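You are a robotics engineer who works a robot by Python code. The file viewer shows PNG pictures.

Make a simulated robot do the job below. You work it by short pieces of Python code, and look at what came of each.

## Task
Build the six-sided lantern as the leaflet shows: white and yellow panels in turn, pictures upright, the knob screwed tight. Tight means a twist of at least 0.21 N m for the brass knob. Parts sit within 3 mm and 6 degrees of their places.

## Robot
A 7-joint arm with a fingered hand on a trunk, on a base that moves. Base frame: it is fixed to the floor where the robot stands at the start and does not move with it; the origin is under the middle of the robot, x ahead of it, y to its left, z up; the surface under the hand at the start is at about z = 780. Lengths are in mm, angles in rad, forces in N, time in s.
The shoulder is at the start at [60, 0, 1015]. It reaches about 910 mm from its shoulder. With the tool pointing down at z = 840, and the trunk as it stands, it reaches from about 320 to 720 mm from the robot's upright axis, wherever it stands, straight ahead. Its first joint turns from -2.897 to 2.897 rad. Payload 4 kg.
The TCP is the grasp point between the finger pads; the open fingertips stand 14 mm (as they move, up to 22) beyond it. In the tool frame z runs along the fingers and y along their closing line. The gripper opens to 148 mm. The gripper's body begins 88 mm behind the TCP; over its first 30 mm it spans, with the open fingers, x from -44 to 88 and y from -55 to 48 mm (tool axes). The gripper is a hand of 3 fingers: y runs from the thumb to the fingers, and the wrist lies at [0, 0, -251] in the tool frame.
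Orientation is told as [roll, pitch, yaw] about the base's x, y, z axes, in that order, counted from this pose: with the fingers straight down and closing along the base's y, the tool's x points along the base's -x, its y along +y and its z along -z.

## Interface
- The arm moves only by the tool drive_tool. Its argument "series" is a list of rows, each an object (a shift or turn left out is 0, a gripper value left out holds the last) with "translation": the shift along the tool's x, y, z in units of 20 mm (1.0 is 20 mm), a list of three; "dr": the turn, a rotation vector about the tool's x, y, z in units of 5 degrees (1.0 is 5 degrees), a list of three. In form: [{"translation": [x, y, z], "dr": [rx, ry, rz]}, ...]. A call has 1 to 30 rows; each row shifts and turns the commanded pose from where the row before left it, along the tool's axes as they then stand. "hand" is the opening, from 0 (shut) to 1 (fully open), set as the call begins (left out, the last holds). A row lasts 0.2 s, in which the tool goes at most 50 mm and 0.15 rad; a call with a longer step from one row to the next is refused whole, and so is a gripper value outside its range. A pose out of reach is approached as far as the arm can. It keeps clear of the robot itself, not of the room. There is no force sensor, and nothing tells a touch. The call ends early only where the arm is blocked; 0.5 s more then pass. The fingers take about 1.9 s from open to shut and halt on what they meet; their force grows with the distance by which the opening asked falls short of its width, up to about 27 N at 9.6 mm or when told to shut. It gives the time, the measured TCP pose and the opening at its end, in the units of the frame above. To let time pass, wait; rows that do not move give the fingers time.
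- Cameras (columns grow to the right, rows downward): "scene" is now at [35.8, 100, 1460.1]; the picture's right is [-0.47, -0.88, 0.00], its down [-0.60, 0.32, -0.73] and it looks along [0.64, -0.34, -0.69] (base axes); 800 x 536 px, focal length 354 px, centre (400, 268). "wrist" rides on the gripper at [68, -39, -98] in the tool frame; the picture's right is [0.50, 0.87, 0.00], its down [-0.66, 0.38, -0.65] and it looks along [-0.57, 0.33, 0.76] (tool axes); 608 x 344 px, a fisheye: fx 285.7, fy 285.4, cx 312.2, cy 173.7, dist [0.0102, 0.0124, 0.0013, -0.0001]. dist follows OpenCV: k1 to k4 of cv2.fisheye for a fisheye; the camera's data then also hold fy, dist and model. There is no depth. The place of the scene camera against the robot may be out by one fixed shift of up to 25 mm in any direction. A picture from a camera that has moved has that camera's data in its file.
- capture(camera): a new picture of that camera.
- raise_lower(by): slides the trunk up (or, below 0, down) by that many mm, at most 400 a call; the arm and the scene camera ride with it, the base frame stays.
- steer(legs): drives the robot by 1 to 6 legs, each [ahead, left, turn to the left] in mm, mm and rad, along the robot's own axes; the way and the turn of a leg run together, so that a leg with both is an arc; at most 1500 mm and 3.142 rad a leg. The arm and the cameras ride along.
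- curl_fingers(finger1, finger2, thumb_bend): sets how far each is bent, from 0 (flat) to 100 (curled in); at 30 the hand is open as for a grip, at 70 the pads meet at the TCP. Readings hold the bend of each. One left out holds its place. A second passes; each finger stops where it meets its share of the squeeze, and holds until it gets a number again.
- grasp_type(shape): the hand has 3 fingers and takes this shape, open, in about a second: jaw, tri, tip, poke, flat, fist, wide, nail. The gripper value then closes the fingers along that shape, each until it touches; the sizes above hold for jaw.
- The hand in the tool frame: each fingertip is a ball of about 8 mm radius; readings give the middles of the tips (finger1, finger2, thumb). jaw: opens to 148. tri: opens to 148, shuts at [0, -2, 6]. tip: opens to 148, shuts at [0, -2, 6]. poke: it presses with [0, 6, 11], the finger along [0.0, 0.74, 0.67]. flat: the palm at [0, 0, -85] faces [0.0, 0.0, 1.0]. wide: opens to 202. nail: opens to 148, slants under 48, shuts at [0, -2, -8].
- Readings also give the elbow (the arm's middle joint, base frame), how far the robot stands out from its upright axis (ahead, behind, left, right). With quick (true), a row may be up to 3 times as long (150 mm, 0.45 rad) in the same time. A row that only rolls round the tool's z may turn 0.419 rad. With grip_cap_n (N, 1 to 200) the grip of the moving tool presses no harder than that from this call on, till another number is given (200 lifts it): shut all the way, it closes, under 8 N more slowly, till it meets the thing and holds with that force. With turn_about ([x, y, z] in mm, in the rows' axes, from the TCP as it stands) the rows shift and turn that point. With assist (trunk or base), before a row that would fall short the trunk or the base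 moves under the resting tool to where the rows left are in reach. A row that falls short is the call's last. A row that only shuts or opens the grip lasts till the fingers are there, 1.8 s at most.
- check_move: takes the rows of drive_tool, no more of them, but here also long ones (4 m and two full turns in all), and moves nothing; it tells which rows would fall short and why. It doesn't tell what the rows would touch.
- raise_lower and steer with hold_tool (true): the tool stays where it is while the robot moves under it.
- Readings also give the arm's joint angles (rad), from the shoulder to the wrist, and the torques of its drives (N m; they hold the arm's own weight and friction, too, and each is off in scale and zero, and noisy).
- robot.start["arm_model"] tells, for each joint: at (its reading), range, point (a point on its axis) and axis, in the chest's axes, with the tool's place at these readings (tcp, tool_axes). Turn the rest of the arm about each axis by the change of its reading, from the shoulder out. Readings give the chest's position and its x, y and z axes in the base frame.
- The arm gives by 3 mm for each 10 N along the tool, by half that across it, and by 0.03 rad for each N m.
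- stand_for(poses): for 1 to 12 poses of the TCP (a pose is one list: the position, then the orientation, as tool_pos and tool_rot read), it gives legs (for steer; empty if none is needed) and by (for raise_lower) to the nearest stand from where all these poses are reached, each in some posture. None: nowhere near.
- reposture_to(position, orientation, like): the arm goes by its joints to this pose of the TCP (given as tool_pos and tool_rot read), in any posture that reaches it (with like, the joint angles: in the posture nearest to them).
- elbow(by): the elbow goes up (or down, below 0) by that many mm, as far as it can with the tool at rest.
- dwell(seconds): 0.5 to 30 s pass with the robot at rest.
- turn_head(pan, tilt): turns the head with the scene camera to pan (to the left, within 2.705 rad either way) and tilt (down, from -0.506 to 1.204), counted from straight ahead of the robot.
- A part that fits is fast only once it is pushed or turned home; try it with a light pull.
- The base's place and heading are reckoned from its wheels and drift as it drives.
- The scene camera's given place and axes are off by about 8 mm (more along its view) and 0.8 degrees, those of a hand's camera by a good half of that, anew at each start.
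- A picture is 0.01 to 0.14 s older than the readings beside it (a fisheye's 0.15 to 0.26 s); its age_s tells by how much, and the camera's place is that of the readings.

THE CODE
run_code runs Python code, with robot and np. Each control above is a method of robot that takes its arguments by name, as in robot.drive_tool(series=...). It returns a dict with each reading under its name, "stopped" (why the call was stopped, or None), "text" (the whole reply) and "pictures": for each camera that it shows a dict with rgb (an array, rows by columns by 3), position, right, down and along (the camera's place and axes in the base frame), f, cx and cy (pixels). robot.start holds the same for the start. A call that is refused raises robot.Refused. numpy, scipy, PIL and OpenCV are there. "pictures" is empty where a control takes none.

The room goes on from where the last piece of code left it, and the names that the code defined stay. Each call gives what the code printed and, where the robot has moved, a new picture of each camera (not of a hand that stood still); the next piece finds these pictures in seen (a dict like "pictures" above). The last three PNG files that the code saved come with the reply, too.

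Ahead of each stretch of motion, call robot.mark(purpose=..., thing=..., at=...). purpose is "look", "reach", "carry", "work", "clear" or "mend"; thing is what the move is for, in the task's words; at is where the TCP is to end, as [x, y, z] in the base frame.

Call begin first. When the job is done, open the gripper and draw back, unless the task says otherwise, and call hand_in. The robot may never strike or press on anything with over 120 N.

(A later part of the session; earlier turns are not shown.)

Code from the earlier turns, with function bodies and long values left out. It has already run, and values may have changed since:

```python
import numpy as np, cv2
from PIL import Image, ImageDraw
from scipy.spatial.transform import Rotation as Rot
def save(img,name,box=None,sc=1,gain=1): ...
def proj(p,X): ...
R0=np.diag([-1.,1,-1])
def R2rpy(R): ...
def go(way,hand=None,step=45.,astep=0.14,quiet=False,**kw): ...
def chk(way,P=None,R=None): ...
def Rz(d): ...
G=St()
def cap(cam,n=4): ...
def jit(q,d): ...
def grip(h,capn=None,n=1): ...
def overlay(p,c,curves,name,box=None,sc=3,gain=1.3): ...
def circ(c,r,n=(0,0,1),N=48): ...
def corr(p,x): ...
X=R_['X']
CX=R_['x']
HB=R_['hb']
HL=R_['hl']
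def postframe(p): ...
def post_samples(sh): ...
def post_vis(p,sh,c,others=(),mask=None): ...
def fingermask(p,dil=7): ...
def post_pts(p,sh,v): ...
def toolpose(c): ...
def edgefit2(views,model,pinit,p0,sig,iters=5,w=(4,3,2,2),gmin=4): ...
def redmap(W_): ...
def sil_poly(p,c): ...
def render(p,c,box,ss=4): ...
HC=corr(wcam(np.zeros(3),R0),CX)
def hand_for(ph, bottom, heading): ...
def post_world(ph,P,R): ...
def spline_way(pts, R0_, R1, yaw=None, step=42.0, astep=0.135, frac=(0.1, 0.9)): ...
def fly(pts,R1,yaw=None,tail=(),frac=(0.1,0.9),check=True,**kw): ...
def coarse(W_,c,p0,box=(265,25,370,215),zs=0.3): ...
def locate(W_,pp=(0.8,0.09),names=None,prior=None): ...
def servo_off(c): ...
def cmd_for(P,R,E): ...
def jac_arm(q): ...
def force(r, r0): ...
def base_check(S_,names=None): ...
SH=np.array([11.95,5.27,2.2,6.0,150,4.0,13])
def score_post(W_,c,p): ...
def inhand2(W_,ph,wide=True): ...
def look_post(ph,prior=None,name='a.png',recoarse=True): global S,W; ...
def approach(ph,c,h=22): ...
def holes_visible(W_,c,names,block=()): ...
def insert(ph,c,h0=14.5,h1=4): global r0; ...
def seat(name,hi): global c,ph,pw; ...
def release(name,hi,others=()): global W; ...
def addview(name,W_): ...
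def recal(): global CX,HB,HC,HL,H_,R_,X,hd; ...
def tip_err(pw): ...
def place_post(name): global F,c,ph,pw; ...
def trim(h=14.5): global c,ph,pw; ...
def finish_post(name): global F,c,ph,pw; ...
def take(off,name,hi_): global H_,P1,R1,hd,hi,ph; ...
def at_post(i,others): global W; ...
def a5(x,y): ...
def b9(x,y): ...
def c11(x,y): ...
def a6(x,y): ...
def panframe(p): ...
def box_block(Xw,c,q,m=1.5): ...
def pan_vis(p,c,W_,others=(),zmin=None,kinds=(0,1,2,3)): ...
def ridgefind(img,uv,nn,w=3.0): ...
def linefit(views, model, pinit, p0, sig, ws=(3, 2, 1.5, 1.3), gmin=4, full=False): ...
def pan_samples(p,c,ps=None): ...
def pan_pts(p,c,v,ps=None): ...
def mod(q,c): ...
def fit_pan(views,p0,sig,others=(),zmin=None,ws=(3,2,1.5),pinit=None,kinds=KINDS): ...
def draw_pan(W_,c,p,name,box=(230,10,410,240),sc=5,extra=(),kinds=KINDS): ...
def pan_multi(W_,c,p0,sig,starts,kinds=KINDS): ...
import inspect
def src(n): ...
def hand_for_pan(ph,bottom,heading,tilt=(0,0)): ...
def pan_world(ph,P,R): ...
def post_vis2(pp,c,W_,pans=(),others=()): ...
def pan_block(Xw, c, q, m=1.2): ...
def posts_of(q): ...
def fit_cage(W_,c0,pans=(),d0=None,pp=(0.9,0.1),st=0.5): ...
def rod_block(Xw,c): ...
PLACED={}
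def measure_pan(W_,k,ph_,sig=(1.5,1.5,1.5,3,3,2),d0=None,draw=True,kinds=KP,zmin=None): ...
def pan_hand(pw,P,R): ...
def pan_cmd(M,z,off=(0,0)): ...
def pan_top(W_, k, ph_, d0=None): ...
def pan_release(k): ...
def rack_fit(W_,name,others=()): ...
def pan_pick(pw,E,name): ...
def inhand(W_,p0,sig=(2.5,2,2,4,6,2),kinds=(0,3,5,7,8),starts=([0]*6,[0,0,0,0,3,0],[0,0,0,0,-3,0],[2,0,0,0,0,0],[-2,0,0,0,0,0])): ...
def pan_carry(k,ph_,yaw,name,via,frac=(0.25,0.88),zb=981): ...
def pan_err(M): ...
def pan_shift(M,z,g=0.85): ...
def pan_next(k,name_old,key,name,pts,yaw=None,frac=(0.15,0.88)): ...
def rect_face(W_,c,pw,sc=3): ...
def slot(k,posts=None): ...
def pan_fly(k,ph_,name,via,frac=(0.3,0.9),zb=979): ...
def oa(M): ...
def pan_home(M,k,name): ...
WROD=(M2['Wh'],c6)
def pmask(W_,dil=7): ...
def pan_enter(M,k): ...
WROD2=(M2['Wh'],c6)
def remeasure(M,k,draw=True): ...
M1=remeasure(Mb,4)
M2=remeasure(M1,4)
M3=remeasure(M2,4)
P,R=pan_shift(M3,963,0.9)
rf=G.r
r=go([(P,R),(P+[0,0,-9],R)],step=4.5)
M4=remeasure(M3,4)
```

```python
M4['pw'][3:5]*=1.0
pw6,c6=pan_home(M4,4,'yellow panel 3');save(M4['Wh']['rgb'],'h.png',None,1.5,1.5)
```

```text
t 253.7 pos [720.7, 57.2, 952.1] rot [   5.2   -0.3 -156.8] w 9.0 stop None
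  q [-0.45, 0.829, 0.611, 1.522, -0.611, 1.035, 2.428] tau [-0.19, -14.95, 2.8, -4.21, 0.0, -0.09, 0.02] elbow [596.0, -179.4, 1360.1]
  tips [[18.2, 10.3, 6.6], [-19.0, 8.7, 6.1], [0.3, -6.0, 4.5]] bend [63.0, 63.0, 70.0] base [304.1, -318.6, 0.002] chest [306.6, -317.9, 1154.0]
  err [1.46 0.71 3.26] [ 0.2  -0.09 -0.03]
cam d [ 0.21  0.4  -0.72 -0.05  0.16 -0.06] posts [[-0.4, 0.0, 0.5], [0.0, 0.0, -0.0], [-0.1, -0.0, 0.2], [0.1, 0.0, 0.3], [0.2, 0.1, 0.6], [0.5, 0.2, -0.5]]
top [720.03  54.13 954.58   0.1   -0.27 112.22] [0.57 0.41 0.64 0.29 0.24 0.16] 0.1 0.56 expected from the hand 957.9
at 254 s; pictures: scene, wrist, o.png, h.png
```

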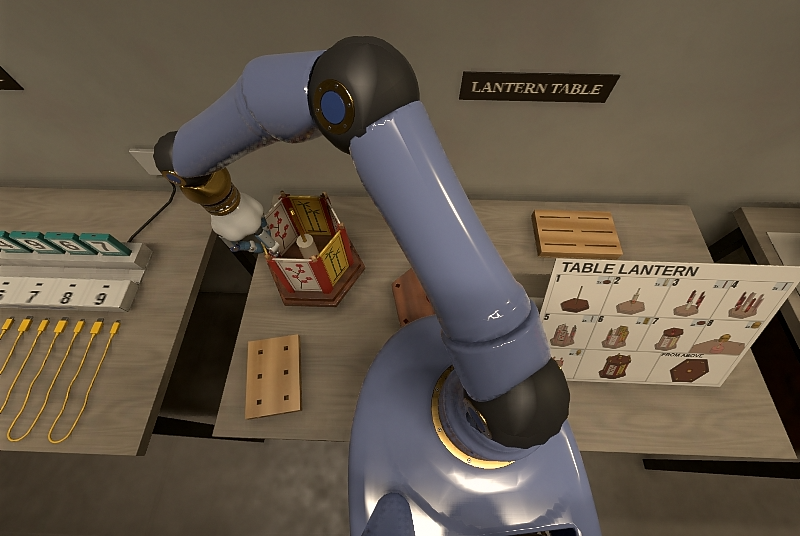

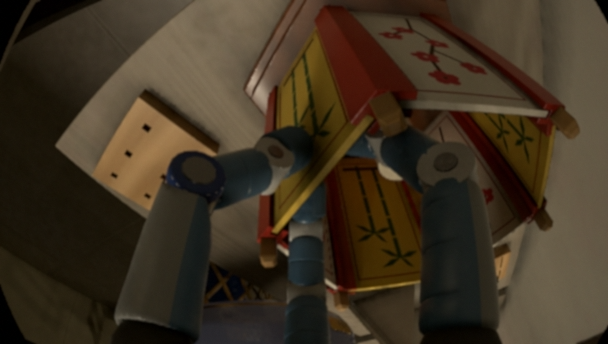

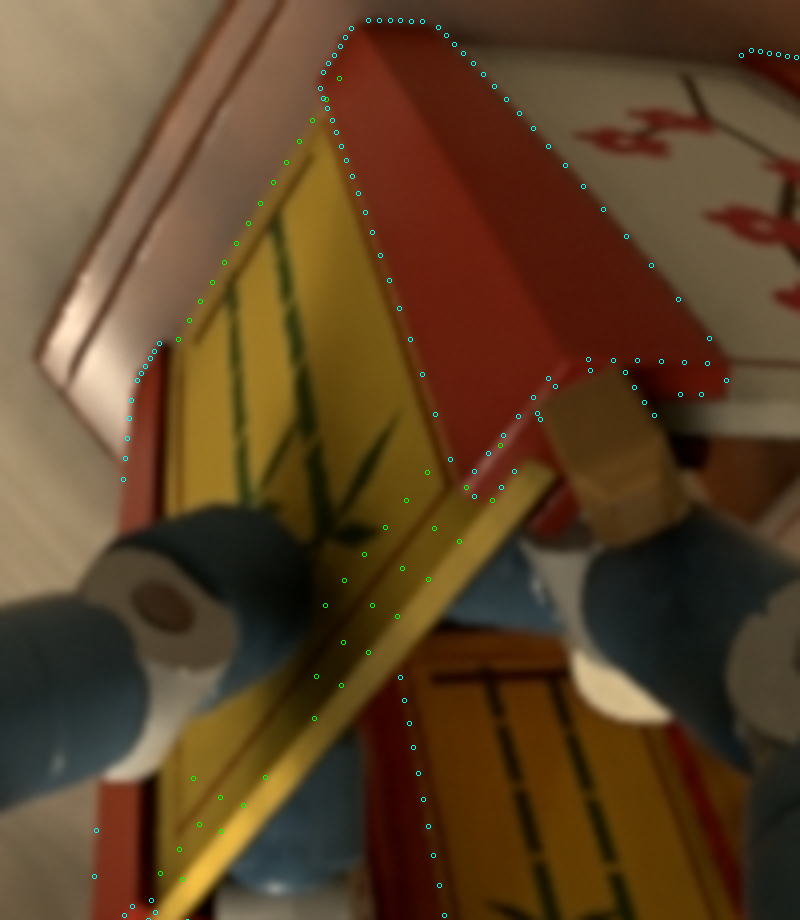

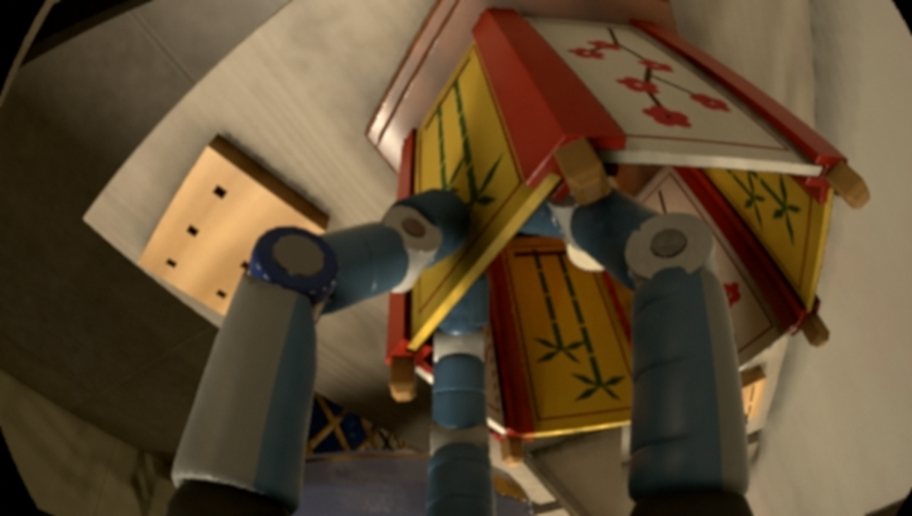

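```python
m,hd,L=slot(4)
for z0 in (959,960.5,962):
    print(fit_pan([(M4['Wh'],c6)],[*m,z0,0,0,hd],[0.6,0.6,3,0.3,0.3,0.5],kinds=(0,1,4,5)))
ims=[]
for W_,c in (WROD,WROD2):
    cv=[circ([HB[0],HB[1],z],3.5) for z in (1021,1006)]+[circ([HB[0],HB[1],z],3.0) for z in (990,)]
    ims.append(np.array(overlay(W_,c,cv,None,(25,160,125,265),7,1.4)))
Image.fromarray(np.hstack(ims)).save('o.png')
print(list(X.keys()))
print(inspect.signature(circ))
```

```text
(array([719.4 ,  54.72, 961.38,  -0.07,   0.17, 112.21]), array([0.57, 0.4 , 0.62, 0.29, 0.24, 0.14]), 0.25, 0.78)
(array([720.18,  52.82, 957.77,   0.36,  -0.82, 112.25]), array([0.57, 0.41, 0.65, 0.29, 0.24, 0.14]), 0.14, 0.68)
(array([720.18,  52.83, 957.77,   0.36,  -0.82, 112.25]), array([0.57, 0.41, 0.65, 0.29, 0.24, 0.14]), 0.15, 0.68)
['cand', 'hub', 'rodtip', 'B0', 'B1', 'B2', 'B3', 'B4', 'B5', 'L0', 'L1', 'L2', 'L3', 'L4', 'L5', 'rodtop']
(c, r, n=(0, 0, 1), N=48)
at 254 s; pictures: o.png
```

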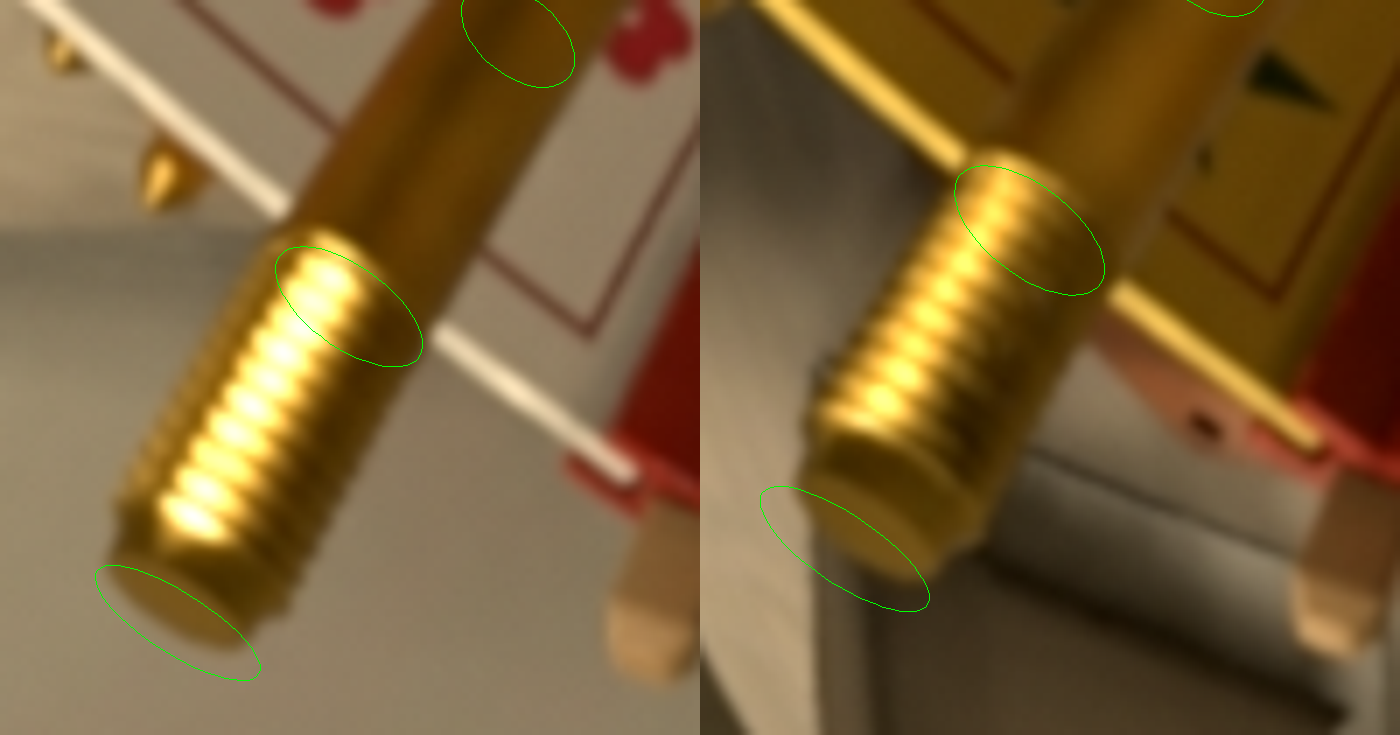

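```python
PLACED[4]=np.array([*slot(4)[0],960,0,0,slot(4)[1]])
Rl=Rz(-146)@R0;Pl=np.array([632.4,-295.5,868.])
print(chk([(np.array([720,57,1055.]),G.R),(np.array([670,-180,1030.]),Rl),(Pl,Rl),(Pl-[0,0,50],Rl)]))
robot.mark(purpose='clear',thing='yellow panel 3',at=[float(G.P[0]),float(G.P[1]),float(G.P[2]+28)])
r=go(pan_release(4),hand=0.18,step=30,quiet=True)
robot.mark(purpose='reach',thing='lid',at=[632.4,-295.5,819.])
r=fly([(717,54,1030),(700,10,1057),(668,-150,1045),(640,-280,950),Pl+[0,0,22]],Rl,tail=[(Pl,Rl)],hand=0.42)
WL=cap('wrist',4);WL['stand']=2;SL=cap('scene',4);SL['stand']=2
save(WL['rgb'],'w.png',(130,0,490,260),3,1.3)
```

```text
every row is in reach
fingertips at the last pose, as now bent (base frame): [[654.0, -294.0, 812.0], [622.0, -314.0, 812.0], [630.0, -291.0, 814.0]]
t 259.2 pos [632.1, -296.0, 866.1] rot [  -0.1    0.2 -146. ] w 62.7 stop None
  q [0.129, 0.497, 0.218, 2.529, -0.689, 0.157, 1.726] tau [-0.11, -9.87, 0.47, -1.43, -0.02, -0.08, 0.0] elbow [556.8, -332.5, 1432.2]
  tips [[33.6, 19.6, 6.3], [-33.8, 19.7, 6.0], [0.4, -38.1, 6.2]] bend [53.0, 53.0, 53.0] base [304.1, -318.6, 0.002] chest [306.4, -318.1, 1154.9]
  err [-0.3 -0.5 -1.9] [ 0.18 -0.16  0.01]
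at 259 s; pictures: scene, wrist, w.png
```

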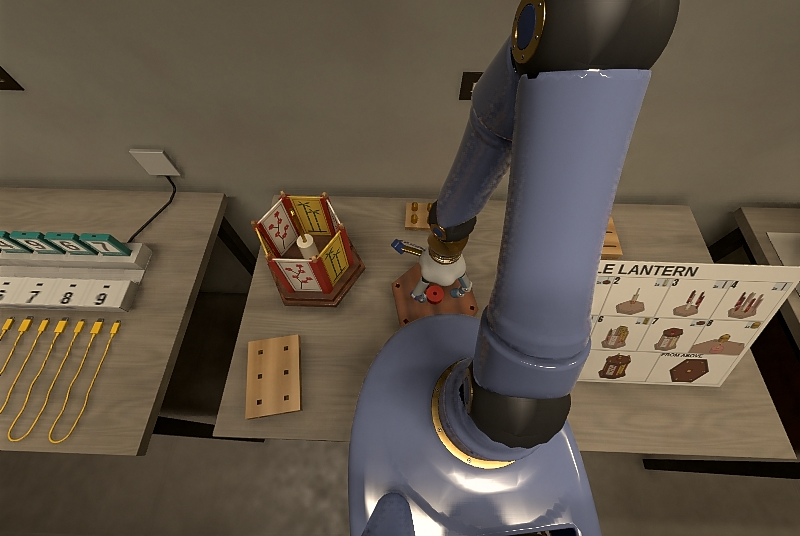

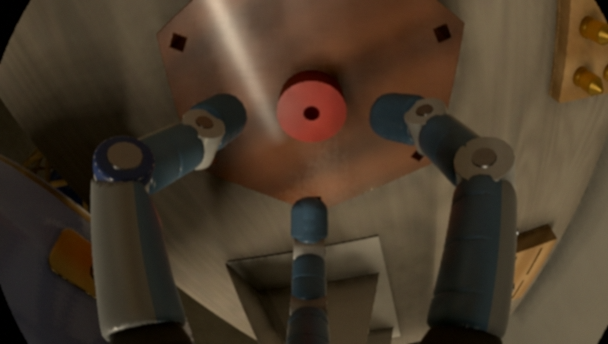

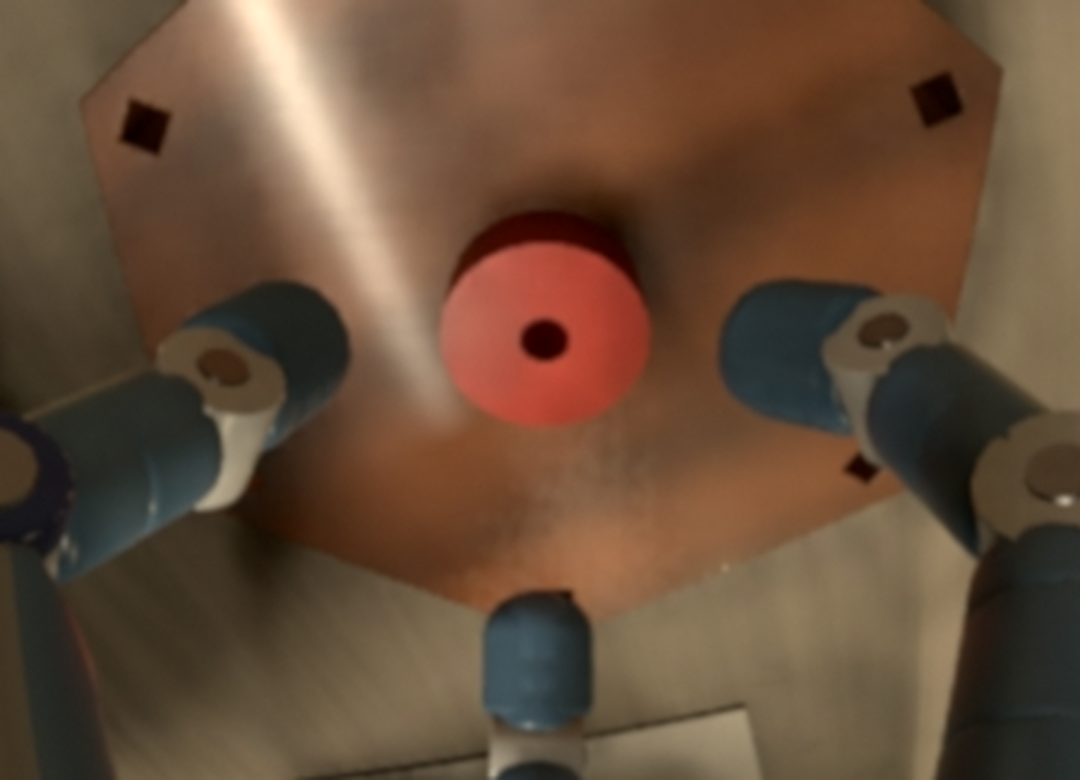

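```python
LS=[104.5,19.5,18.3,4.5,4.4,22.]   # corner radius, hub radius, hub height, bore radius, square half, thickness
def lidframe(p):
    M=Rot.from_rotvec(np.radians([p[3],p[4],0])).as_matrix()@Rz(p[5]);return np.array(p[:3]),M
def lid_samples(ls):
    A=[];T=[];K=[]
    def poly(V,n,k,z):
        for i in range(len(V)):
            a,b=V[i],V[(i+1)%len(V)]
            for t in (np.arange(n)+1)/(n+1): A.append([*(a+t*(b-a)),z]);T.append([*((b-a)/np.linalg.norm(b-a)),0]);K.append(k)
    u=lambda a:np.array([np.cos(np.radians(a)),np.sin(np.radians(a))])
    poly([ls[0]*u(60*i) for i in range(6)],14,0,0);poly([ls[0]*u(60*i) for i in range(6)],14,1,-ls[5])
    for i in range(6): poly([90*u(60*i)+ls[4]*2**.5*u(60*i+45+90*j) for j in range(4)],3,2,0)
    for a in range(0,360,10): A.append([*(ls[1]*u(a)),ls[2]]);T.append([*u(a+90),0]);K.append(3)
    for a in range(0,360,20): A.append([*(ls[3]*u(a)),ls[2]]);T.append([*u(a+90),0]);K.append(4)
    for a in range(0,360,10): A.append([*(ls[1]*u(a)),0]);T.append([*u(a+90),0]);K.append(5)
    return np.array(A),np.array(T),np.array(K)
def lid_vis(p,c,mask=None,kinds=(0,1,2,3,4),ls=None):
    ls=LS if ls is None else ls;O,F=lidframe(p);A,T,K=lid_samples(ls);Cm=F.T@(c['position']-O);N=np.stack([T[:,1],-T[:,0],0*T[:,0]],1)
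    v=np.isin(K,kinds);face=((Cm-A)*N).sum(1)/np.linalg.norm(Cm-A,axis=1);v&=~np.isin(K,(1,5))|(face>0.15)
    for z in np.linspace(1,ls[2],8):
        t=(z-A[:,2])/(Cm[2]-A[:,2]);Q=A+t[:,None]*(Cm-A);v&=~((K<3)&(np.hypot(Q[:,0],Q[:,1])<ls[1]+2))
    uv=proj(c,O+A@F.T);Hh,Ww=(344,608) if 'dist' in c else (536,800);v&=(uv[:,0]>4)&(uv[:,0]<Ww-5)&(uv[:,1]>4)&(uv[:,1]<Hh-5)
    if mask is not None: v&=~mask[np.clip(uv[:,1].round().astype(int),0,Hh-1),np.clip(uv[:,0].round().astype(int),0,Ww-1)]
    return v
def lid_pts(p,v,ls=None):
    O,F=lidframe(p);A,T,K=lid_samples(LS if ls is None else ls);return O+A[v]@F.T,T[v]@F.T,np.zeros(v.sum(),bool)
def cmask(W_,boxes=(),dil=7,th=0.92):
    im=cv2.GaussianBlur(np.asarray(W_['rgb'],np.float32),(0,0),1);m=cv2.morphologyEx((im[...,2]>im[...,0]*th).astype(np.uint8),cv2.MORPH_OPEN,np.ones((3,3),np.uint8))
    for b in boxes: m[b[1]:b[3],b[0]:b[2]]=1
    return cv2.dilate(m,np.ones((dil,dil),np.uint8))>0
cw=corr(WL,CX);mw=cmask(WL,[(90,105,228,344),(402,95,520,344),(288,200,330,344)]);mw[145:165,408:422]=False
p0=np.array([HL[0],HL[1],HL[2],0,0,HL[3]]);cw['v']=lid_vis(p0,cw,mw,(0,2,3,4,5))
q,sd,e,n=linefit([(WL['rgb'],cw)],lambda q,c:lid_pts(q[:6],c['v'],[*q[6:],22]),np.r_[p0,LS[:5]],np.r_[p0,LS[:5]],[2,2,2,.15,.15,.5,3,3,0.7,2,1],(3.5,2.5,1.5,1.3));print(q.round(2),sd.round(2),e,n)
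overlay(WL,cw,[[a] for a in lid_pts(q[:6],cw['v'],[*q[6:],22])[0]],'o.png',(130,0,490,220),3.5,1.3);print(servo_off(cw)[0])
```

```text
[ 632.41 -296.5   802.25    0.03   -0.16 -173.99  105.92   19.99   18.04    4.43    4.62] [0.05 0.07 0.14 0.07 0.07 0.05 0.13 0.05 0.16 0.06 0.05] 0.13 0.93
[-1.84 -0.53 -0.35]
at 259 s; pictures: o.png
```

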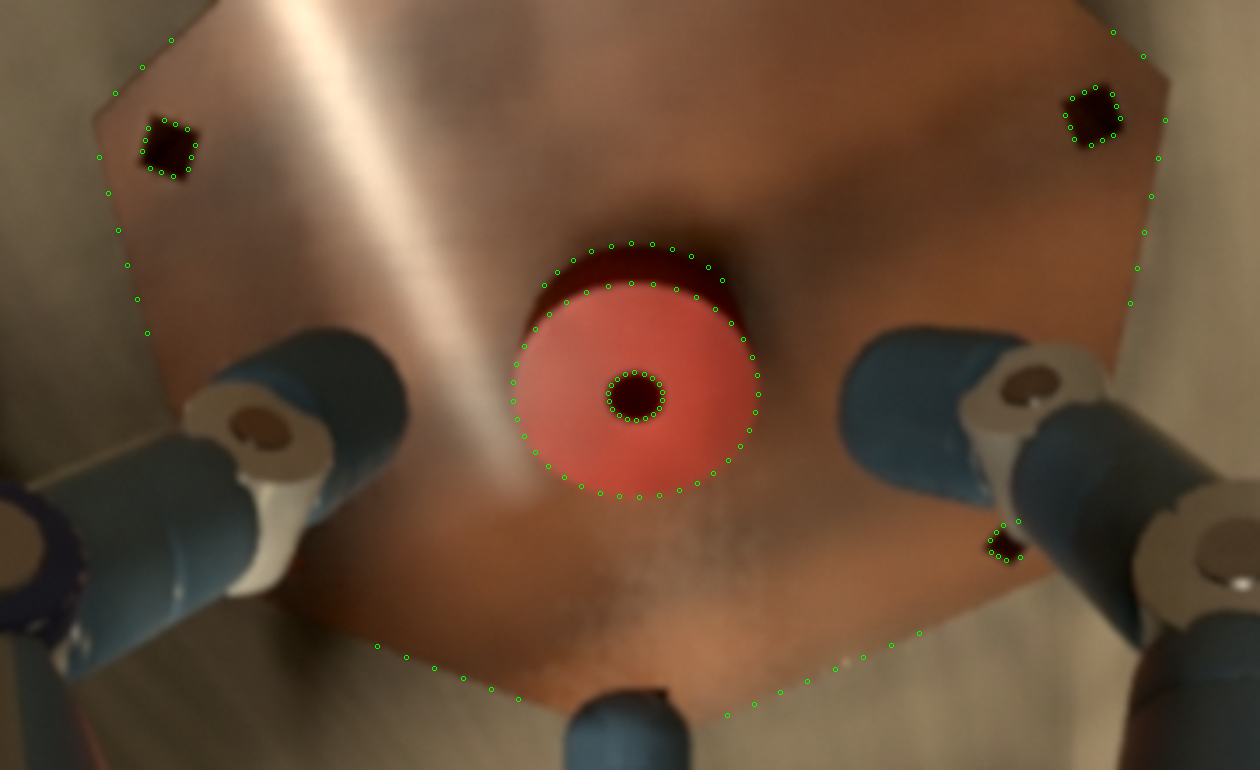

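```python
LS=[105.9,20.,18.05,4.45,4.6,22.];pl0=q[:6].copy()
T=np.array([pl0[0]+1.0,pl0[1]+0.3,820.3])
r=go([(T+[0,0,20],Rl),(T,Rl)],step=20,hand=0.36)
r=grip(0.0,18)
Wg=cap('wrist',4);Wg['stand']=2
save(Wg['rgb'],'w.png',None,2,1.3)
```

```text
t 260.2 pos [633.7, -294.4, 820.5] rot [   0.     0.3 -146. ] w 52.4 stop None
  q [-0.103, 0.672, -0.028, 2.489, -0.717, -0.03, 1.778] tau [-0.46, -10.05, -0.47, -0.01, 0.11, 0.05, 0.0] elbow [601.9, -292.9, 1396.9]
  tips [[28.6, 17.1, 5.7], [-29.1, 15.6, 5.9], [-0.7, -34.5, 6.1]] bend [56.0, 57.0, 56.0] base [304.1, -318.6, 0.002] chest [306.5, -318.3, 1154.9]
  err [0.29 1.8  0.2 ] [ 0.16 -0.24  0.01]
t 260.9 pos [633.5, -294.2, 820.4] rot [  -0.2    0.3 -146. ] w 40.3 stop None
  q [-0.096, 0.672, -0.023, 2.491, -0.719, -0.03, 1.777] tau [-0.33, -9.48, -0.11, -0.73, 0.14, 0.01, 0.0] elbow [602.3, -295.2, 1393.8]
  tips [[24.3, 13.6, 6.1], [-24.3, 14.5, 5.3], [0.2, -26.9, 5.7]] bend [59.0, 60.0, 59.0] base [304.1, -318.6, 0.002] chest [306.8, -318.0, 1154.7]
at 261 s; pictures: scene, wrist, w.png
```

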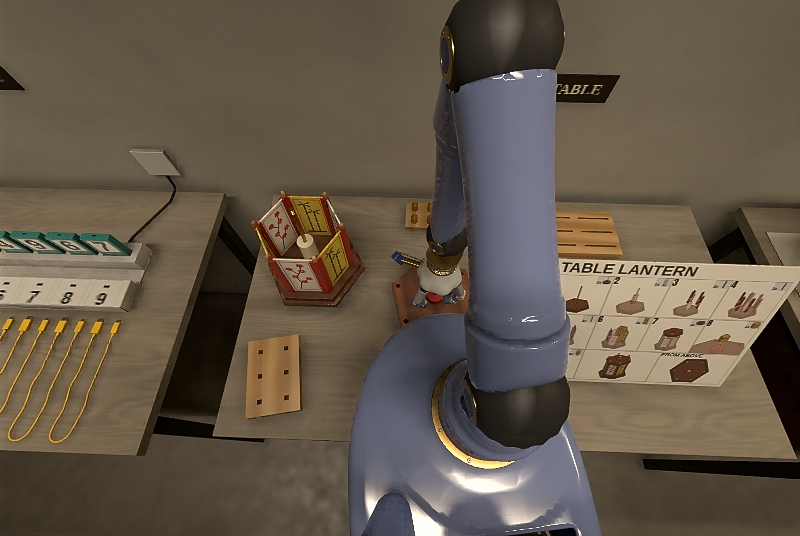

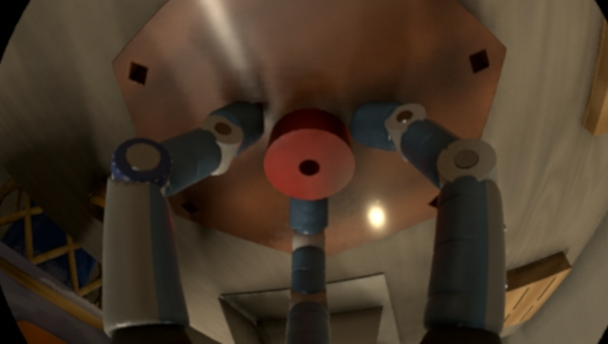

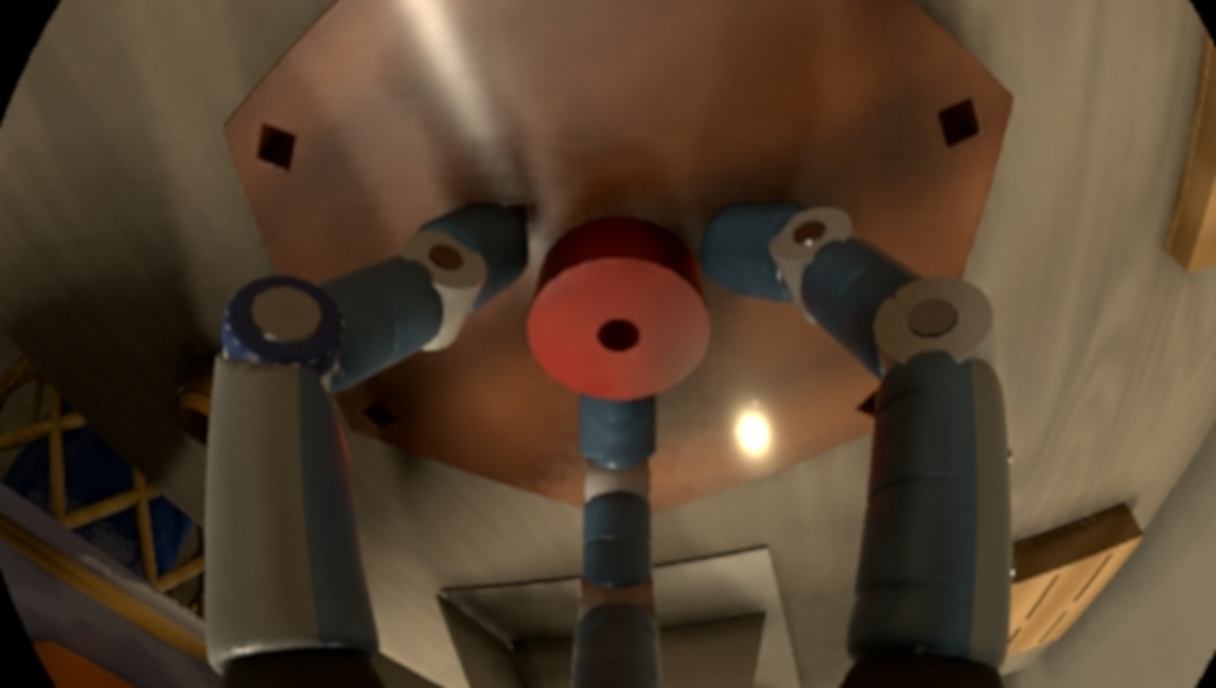

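```python
robot.mark(purpose='carry',thing='lid',at=[749.,-17.7,1002.])
P=G.P.copy();r0=G.r
r=go([(P,Rl),(P+[0,0,2],Rl),(P+[0,0,7],Rl),(P+[6,0,18],Rl),(P+[22,2,36],Rl)],step=25)
Wg=cap('wrist',4);Wg['stand']=2
def lmask(W_):
    m=cmask(W_,[(100,135,200,344),(195,98,268,180),(385,100,510,344),(350,98,400,155),(288,200,330,344)],th=0.97);return m
def lid_hand(W_,p0,sig=(2,2,3,3,3,3),draw=True):
    c=dict(HC);p=np.array(p0,float);m=lmask(W_)
    for ws in ((5,3.5,2.5),(2,1.5,1.3)):
        c['v']=lid_vis(p,c,m,(0,2,3,4));p,sd,e,n=linefit([(W_['rgb'],c)],lambda q,c:lid_pts(q,c['v']),p,p0,sig,ws)
    print('lid in hand',p.round(2),sd.round(2),e,n)
    if draw: overlay(W_,c,[[a] for a in lid_pts(p,c['v'])[0]],'o.png',(100,0,520,270),3,1.4)
    return p
lh=lid_hand(Wg,[0,0,-18,0,0,pl0[5]+146])
```

```text
t 262.5 pos [655.7, -294.4, 857.4] rot [   0.     0.1 -146. ] w 36.0 stop None
  q [0.155, 0.569, 0.246, 2.445, -0.757, 0.19, 1.78] tau [0.13, -11.89, 0.71, -1.85, 0.08, -0.12, -0.06] elbow [574.1, -339.7, 1419.8]
  tips [[22.2, 13.3, 4.8], [-20.2, 12.9, 4.9], [0.8, -24.3, 5.5]] bend [61.0, 62.0, 61.0] base [304.1, -318.6, 0.002] chest [306.8, -317.0, 1155.5]
  err [ 0.29 -0.2   1.1 ] [ 0.06 -0.09  0.01]
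lid in hand [ -0.06   0.75 -17.67   0.46  -0.39 -26.96] [0.05 0.05 0.06 0.07 0.05 0.05] 0.2 0.93
at 263 s; pictures: scene, wrist, o.png
```

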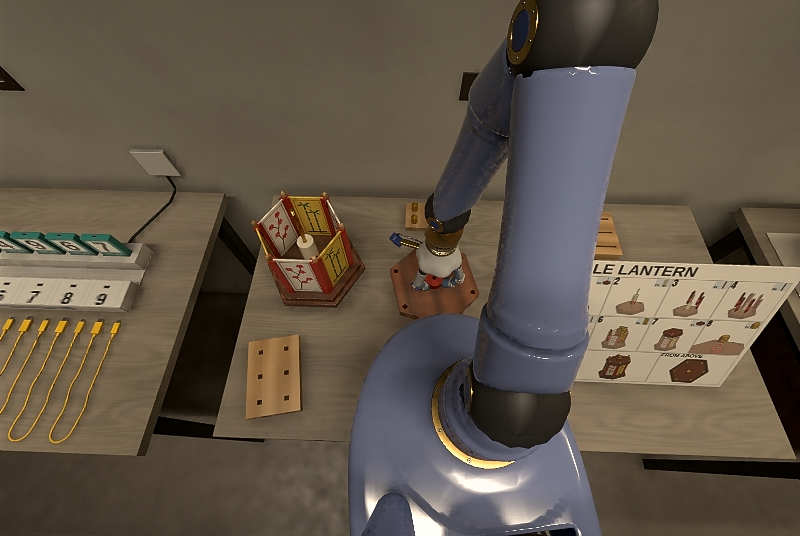

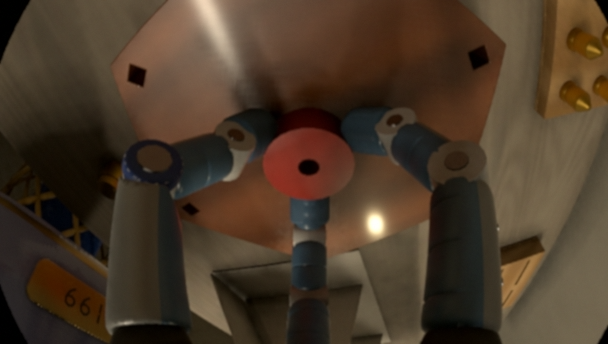

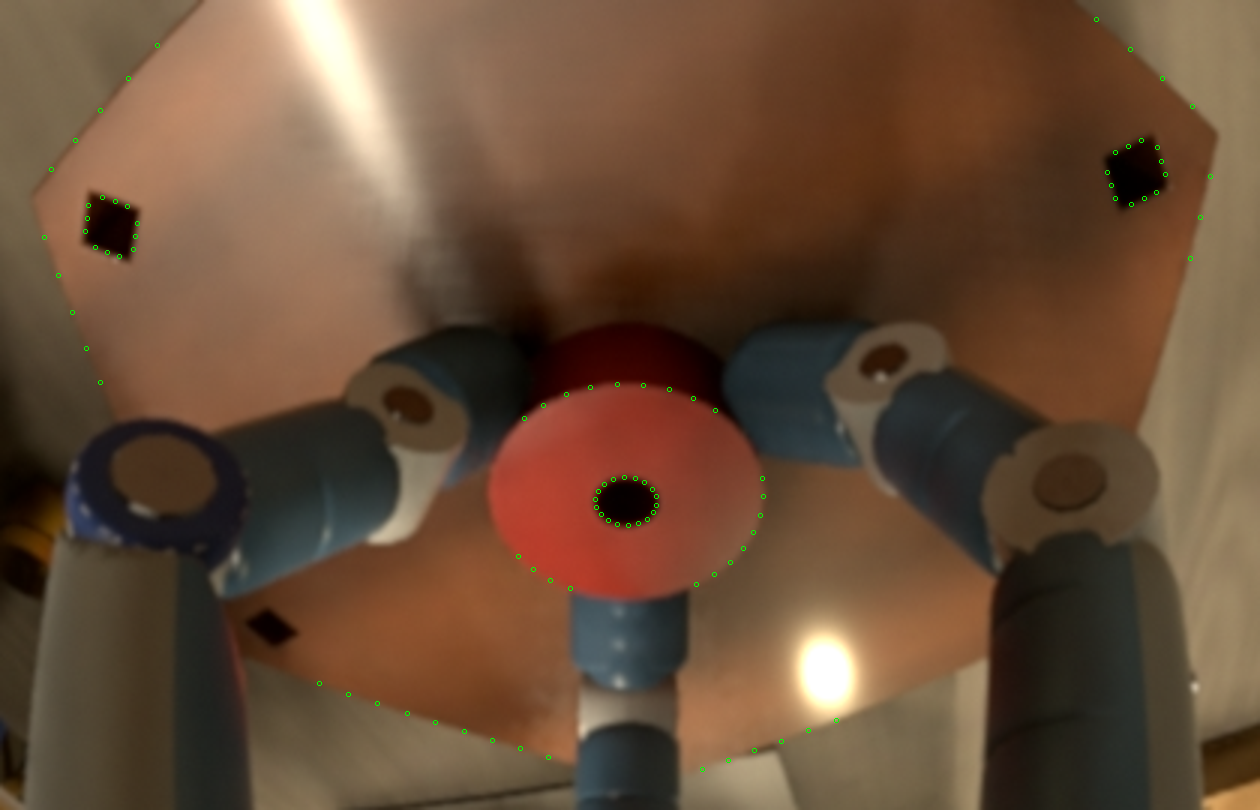

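```python
SC0=cap('scene',6);SC0['stand']=2
def hand_for_lid(lh_,top,heading):
    Oh,Fh=lidframe(lh_);Q=Rz(heading)@Fh.T;return np.array(top)-Q@Oh,Q@R0
Ph,Rh=hand_for_lid(lh,[HB[0],HB[1],1052],HB[3]);print(Ph,np.degrees(R2rpy(Rh)))
r=fly([(688,-288,915),(712,-255,1060),(738,-110,1090),Ph+[0,0,20]],Rh,tail=[(Ph+[0,0,9],Rh),(Ph,Rh)],frac=(0.2,0.9))
W1=cap('wrist',4);W1['stand']=2;S1=cap('scene',8);S1['stand']=2
lh=lid_hand(W1,lh,draw=False)
save(S1['rgb'],'s.png',(200,130,390,320),6,1.3)
```

```text
[ 748.45  -17.4  1069.68] [  -0.46    0.39 -130.79]
t 265.8 pos [749.6, -18.2, 1070.1] rot [  -0.6    0.3 -130.9] w 36.0 stop None
  q [-0.084, 0.59, 0.815, 1.593, -0.447, 1.152, 1.712] tau [0.05, -14.84, 4.06, -6.39, 0.19, -0.15, -0.04] elbow [570.1, -277.4, 1419.5]
  tips [[22.4, 11.7, 5.2], [-19.6, 11.5, 4.4], [0.8, -24.3, 5.5]] bend [61.0, 62.0, 60.0] base [304.1, -318.6, 0.002] chest [305.8, -318.0, 1154.8]
  err [ 1.15 -0.8   0.42] [ 0.04  0.2  -0.08]
lid in hand [ -0.72   0.43 -17.76   0.79  -0.77 -26.11] [0.04 0.04 0.06 0.06 0.05 0.05] 0.15 0.93
at 266 s; pictures: scene, wrist, s.png
```

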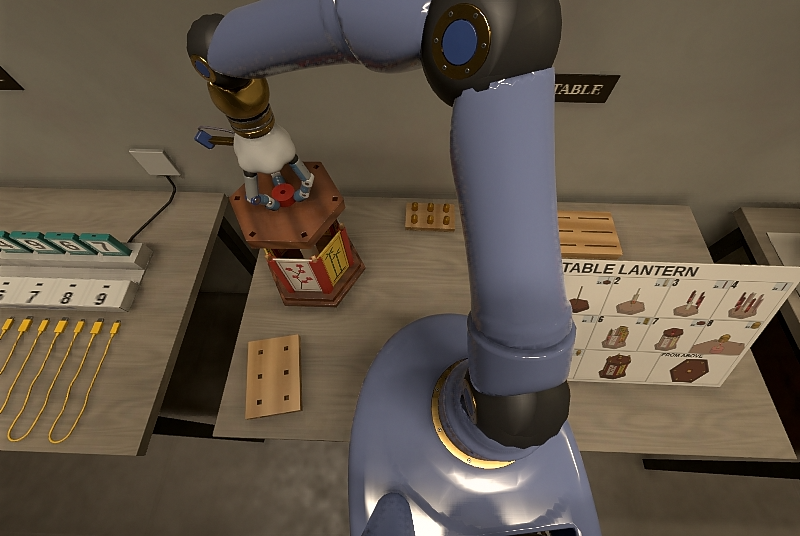

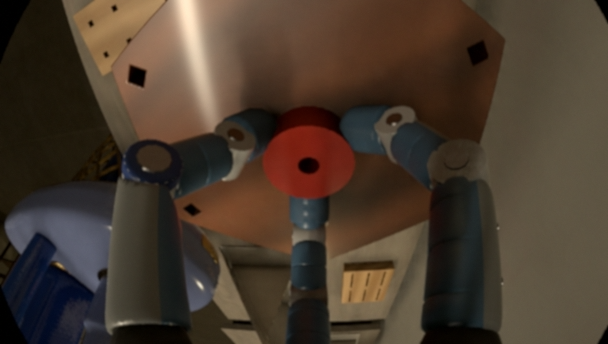

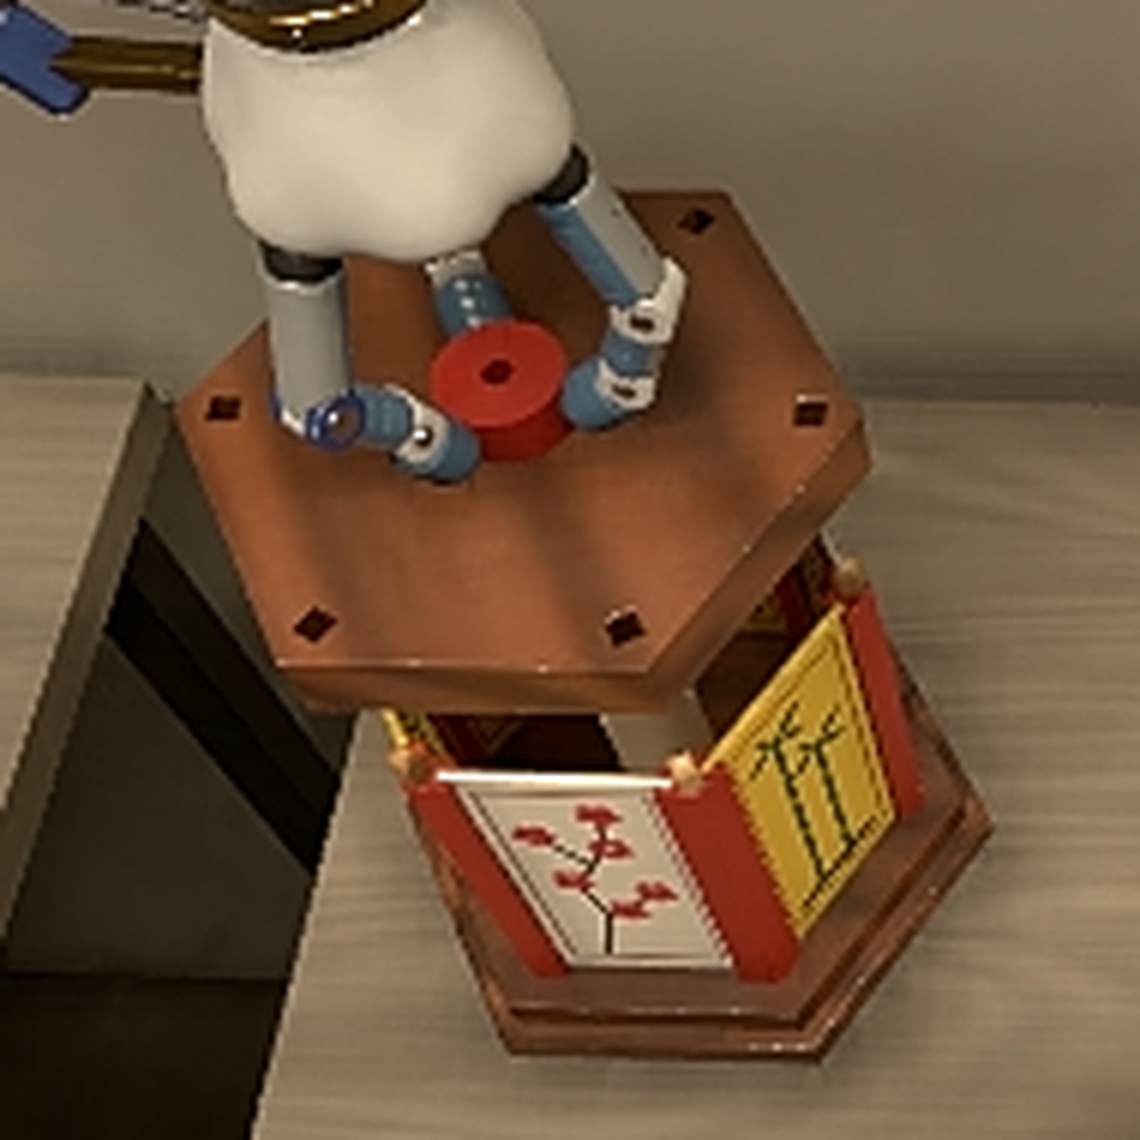

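```python
def lid_world(lh_,P,R):
    Oh,Fh=lidframe(lh_);Q=R@R0.T;O=P+Q@Oh;F=Q@Fh;z=F[:,2];rv=np.degrees(np.cross([0,0,1],z))
    F2=Rot.from_rotvec(np.radians(rv)).as_matrix().T@F;return np.array([*O,rv[0],rv[1],np.degrees(np.arctan2(F2[1,0],F2[0,0]))])
def lid_block(Xw,c,pl,m=2.5):
    O,F=lidframe(pl);A=(Xw-O)@F;Cm=F.T@(c['position']-O);out=np.zeros(len(A),bool);N=np.array([[np.cos(a),np.sin(a)] for a in np.radians(30+60*np.arange(6))])
    for z in (0,-11,-22):
        t=(z-A[:,2])/(Cm[2]-A[:,2]);Q=(A+t[:,None]*(Cm-A))[:,:2];out|=(t>0)&((Q@N.T).max(1)<LS[0]*0.866+m)
    return out
def scene_cage(S_,pl=None,pp=(1.5,0.15),d0=None):
    c0=corr(S_,CX);C=c0['position'];Xl,Tl,kd=post_samples(SH);q=np.zeros(6) if d0 is None else np.array(d0)
    PP=posts_of(np.zeros(24));A=[];T=[]
    for k in range(6):
        O,F=postframe(PP[k]);Xw=O+Xl@F.T;v=post_vis(PP[k],SH,c0,[PP[j] for j in range(6) if j!=k],None)
        for pn in PLACED.values(): v&=~pan_block(Xw,c0,pn,0.3)
        v&=~rod_block(Xw,c0)&np.isin(kd,(0,1,2))
        if pl is not None: v&=~lid_block(Xw,c0,pl)
        A.append(Xw[v]);T.append(Tl[v]@F.T)
    A=np.concatenate(A);T=np.concatenate(T)
    def model(q,c_):
        M=Rot.from_rotvec(np.radians(q[3:6])).as_matrix();return C+(A-C-q[:3])@M,T@M,np.zeros(len(A),bool)
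    q,sd,e,n=linefit([(S_['rgb'],c0)],model,q,np.zeros(6),[pp[0]]*3+[pp[1]]*3,(2.5,1.7,1.3,1.2),gmin=10)
    print('scene d',q.round(2),sd.round(2),e,n,len(A));c=jit(c0,q);c['d']=q;c['A']=A;return c
def scene_lid(S_,c,pl,sig=(4,4,0.8,0.15,0.15,0.5)):
    m=np.zeros((536,800),bool);Pt=np.array(G.r['tool_pos'])
    for dz,rad in ((5,50),(30,55),(60,58),(100,62),(130,62)):
        u=proj(c,Pt+[0,0,dz]);rp=rad*c['f']/np.linalg.norm(Pt+[0,0,dz]-c['position']);yy,xx=np.ogrid[:536,:800];m|=np.hypot(xx-u[0],yy-u[1])<rp
    p=np.array(pl,float)
    for ws in ((2.5,1.8),(1.3,1.2)):
        c['v']=lid_vis(p,c,m,(0,1,2))|lid_vis(p,c,None,(4,));p,sd,e,n=linefit([(S_['rgb'],c)],lambda q,c:lid_pts(q,c['v']),p,pl,sig,ws,gmin=8)
    print('scene lid',p.round(2),sd.round(2),e,n);return p
c1=corr(W1,CX);pl=lid_world(lh,*toolpose(c1));print('arm  lid',pl.round(2))
cs0=scene_cage(SC0);cs=scene_cage(S1,pl);pls=scene_lid(S1,cs,pl)
overlay(S1,cs,[[a] for a in lid_pts(pls,cs['v'])[0]]+[([a],(0,255,255)) for a in cs['A']],'o.png',(220,150,380,315),7,1.3)
print('tip px pred',proj(cs0,[HB[0],HB[1],1020.3]));overlay(SC0,cs0,[([a],(0,255,255)) for a in cs0['A']]+[circ([HB[0],HB[1],1020.3],3),circ([HB[0],HB[1],908],18)],'s.png',(240,180,380,315),8,1.3);None
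```

```text
arm  lid [ 749.93  -18.28 1052.74   -0.48    0.19 -156.95]
scene d [-0.7   0.91 -0.5   0.02 -0.02 -0.08] [0.87 0.89 0.76 0.06 0.07 0.06] 0.26 0.65 305
scene d [-0.55  0.19 -0.63  0.04 -0.01 -0.02] [1.03 0.98 0.88 0.07 0.07 0.09] 0.2 0.68 192
scene lid [ 749.03  -16.84 1051.66   -0.59    0.26 -157.12] [0.38 0.17 0.46 0.1  0.11 0.1 ] 0.18 0.87
tip px pred [290.84 209.21]
at 266 s; pictures: o.png, s.png
```

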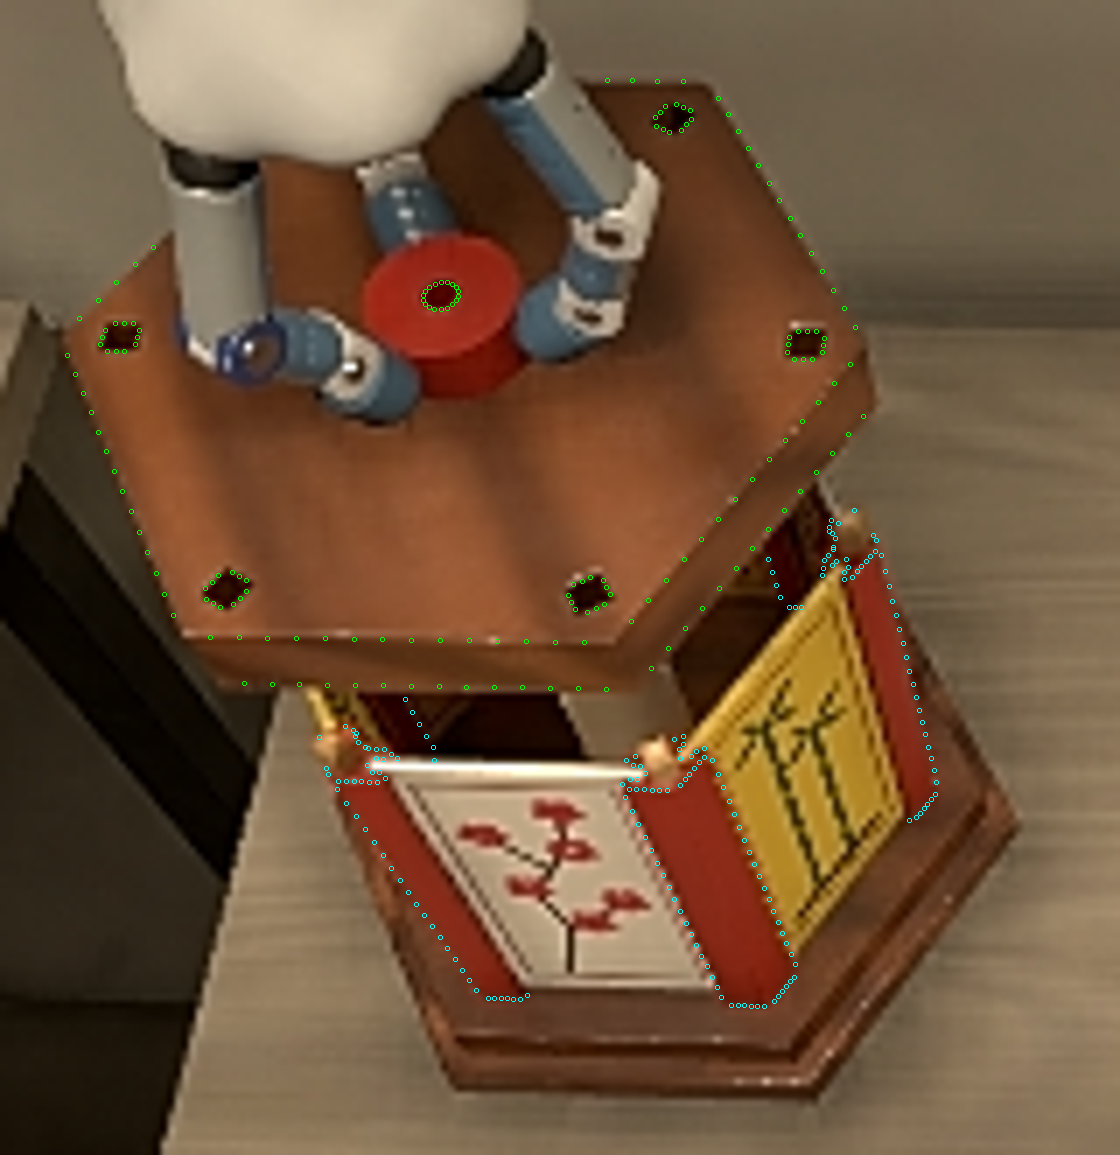

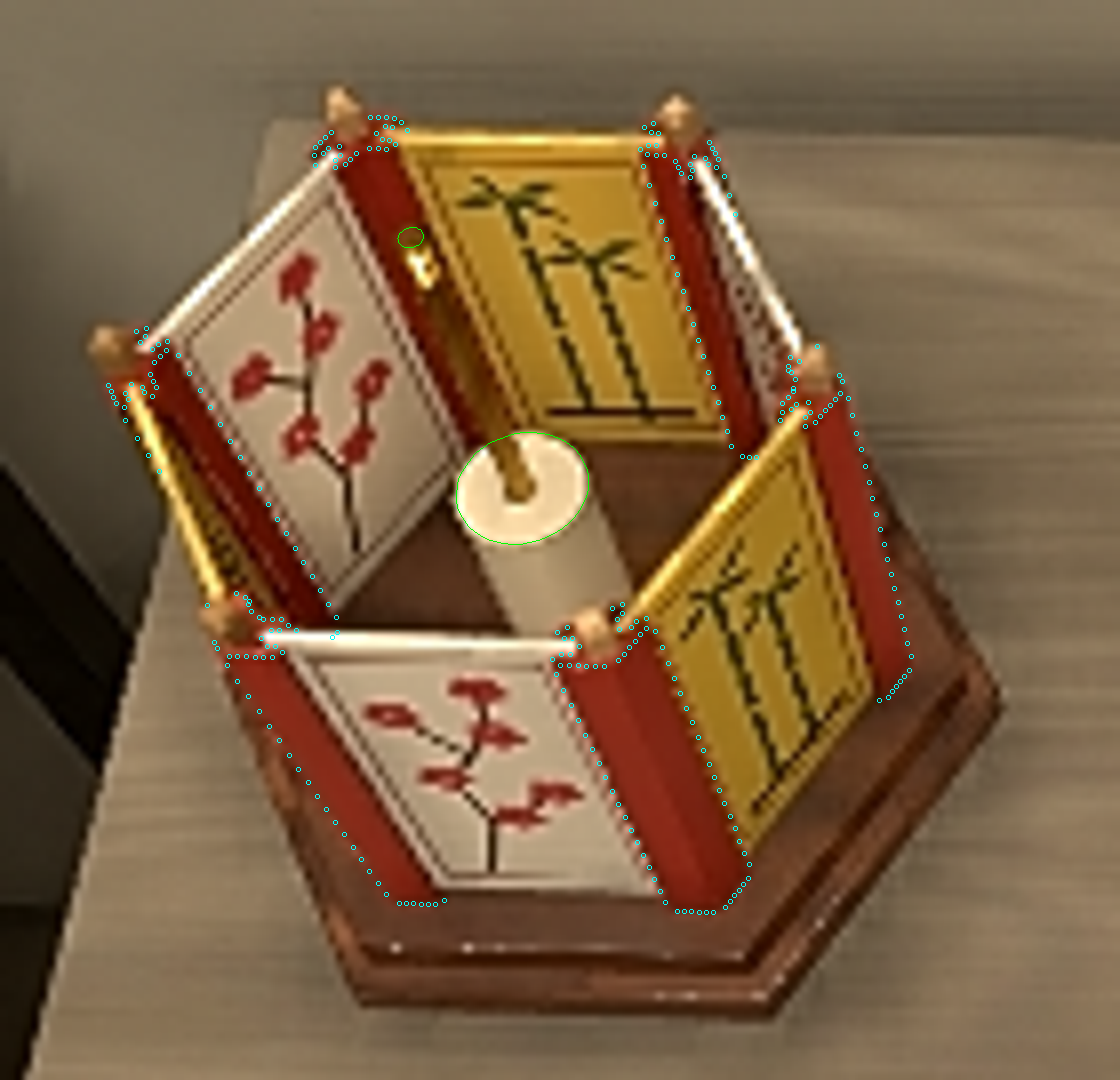

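```python
r0=G.r
r=go([(G.P+[0,-0.2,-7],G.R),(G.P+[0,-0.2,-14],G.R,3.5)],step=7);print('force',force(r,r0))
W2=cap('wrist',4);W2['stand']=2;S2=cap('scene',8);S2['stand']=2
lh=lid_hand(W2,lh,draw=False);pl=lid_world(lh,*toolpose(corr(W2,CX)));print('arm  lid',pl.round(2))
cs=scene_cage(S2,pl);pls=scene_lid(S2,cs,pl)
```

```text
t 267.0 pos [750.6, -17.1, 1056.2] rot [  -0.6    0.3 -130.9] w 36.0 stop None
  q [-0.091, 0.604, 0.801, 1.614, -0.457, 1.119, 1.721] tau [-0.06, -15.06, 4.09, -6.38, 0.11, -0.11, -0.02] elbow [573.4, -270.0, 1417.8]
  tips [[22.4, 11.7, 5.2], [-20.8, 12.6, 4.0], [0.8, -24.3, 5.5]] bend [61.0, 62.0, 60.0] base [304.1, -318.6, 0.002] chest [305.9, -317.9, 1154.8]
  err [2.15 0.5  0.52] [ 0.04  0.2  -0.08]
force [ 0.4   0.21 -0.57]
lid in hand [ -0.73   0.44 -17.75   0.81  -0.79 -26.09] [0.04 0.04 0.06 0.06 0.05 0.05] 0.15 0.91
arm  lid [ 749.65  -17.48 1039.12   -0.5     0.17 -157.03]
scene d [-0.44  0.56 -0.29  0.02 -0.   -0.06] [1.06 0.99 0.92 0.07 0.07 0.09] 0.24 0.64 188
scene lid [ 749.1   -17.27 1038.52   -0.56    0.22 -157.14] [0.38 0.18 0.48 0.11 0.11 0.11] 0.17 0.84
at 267 s; pictures: scene, wrist
```

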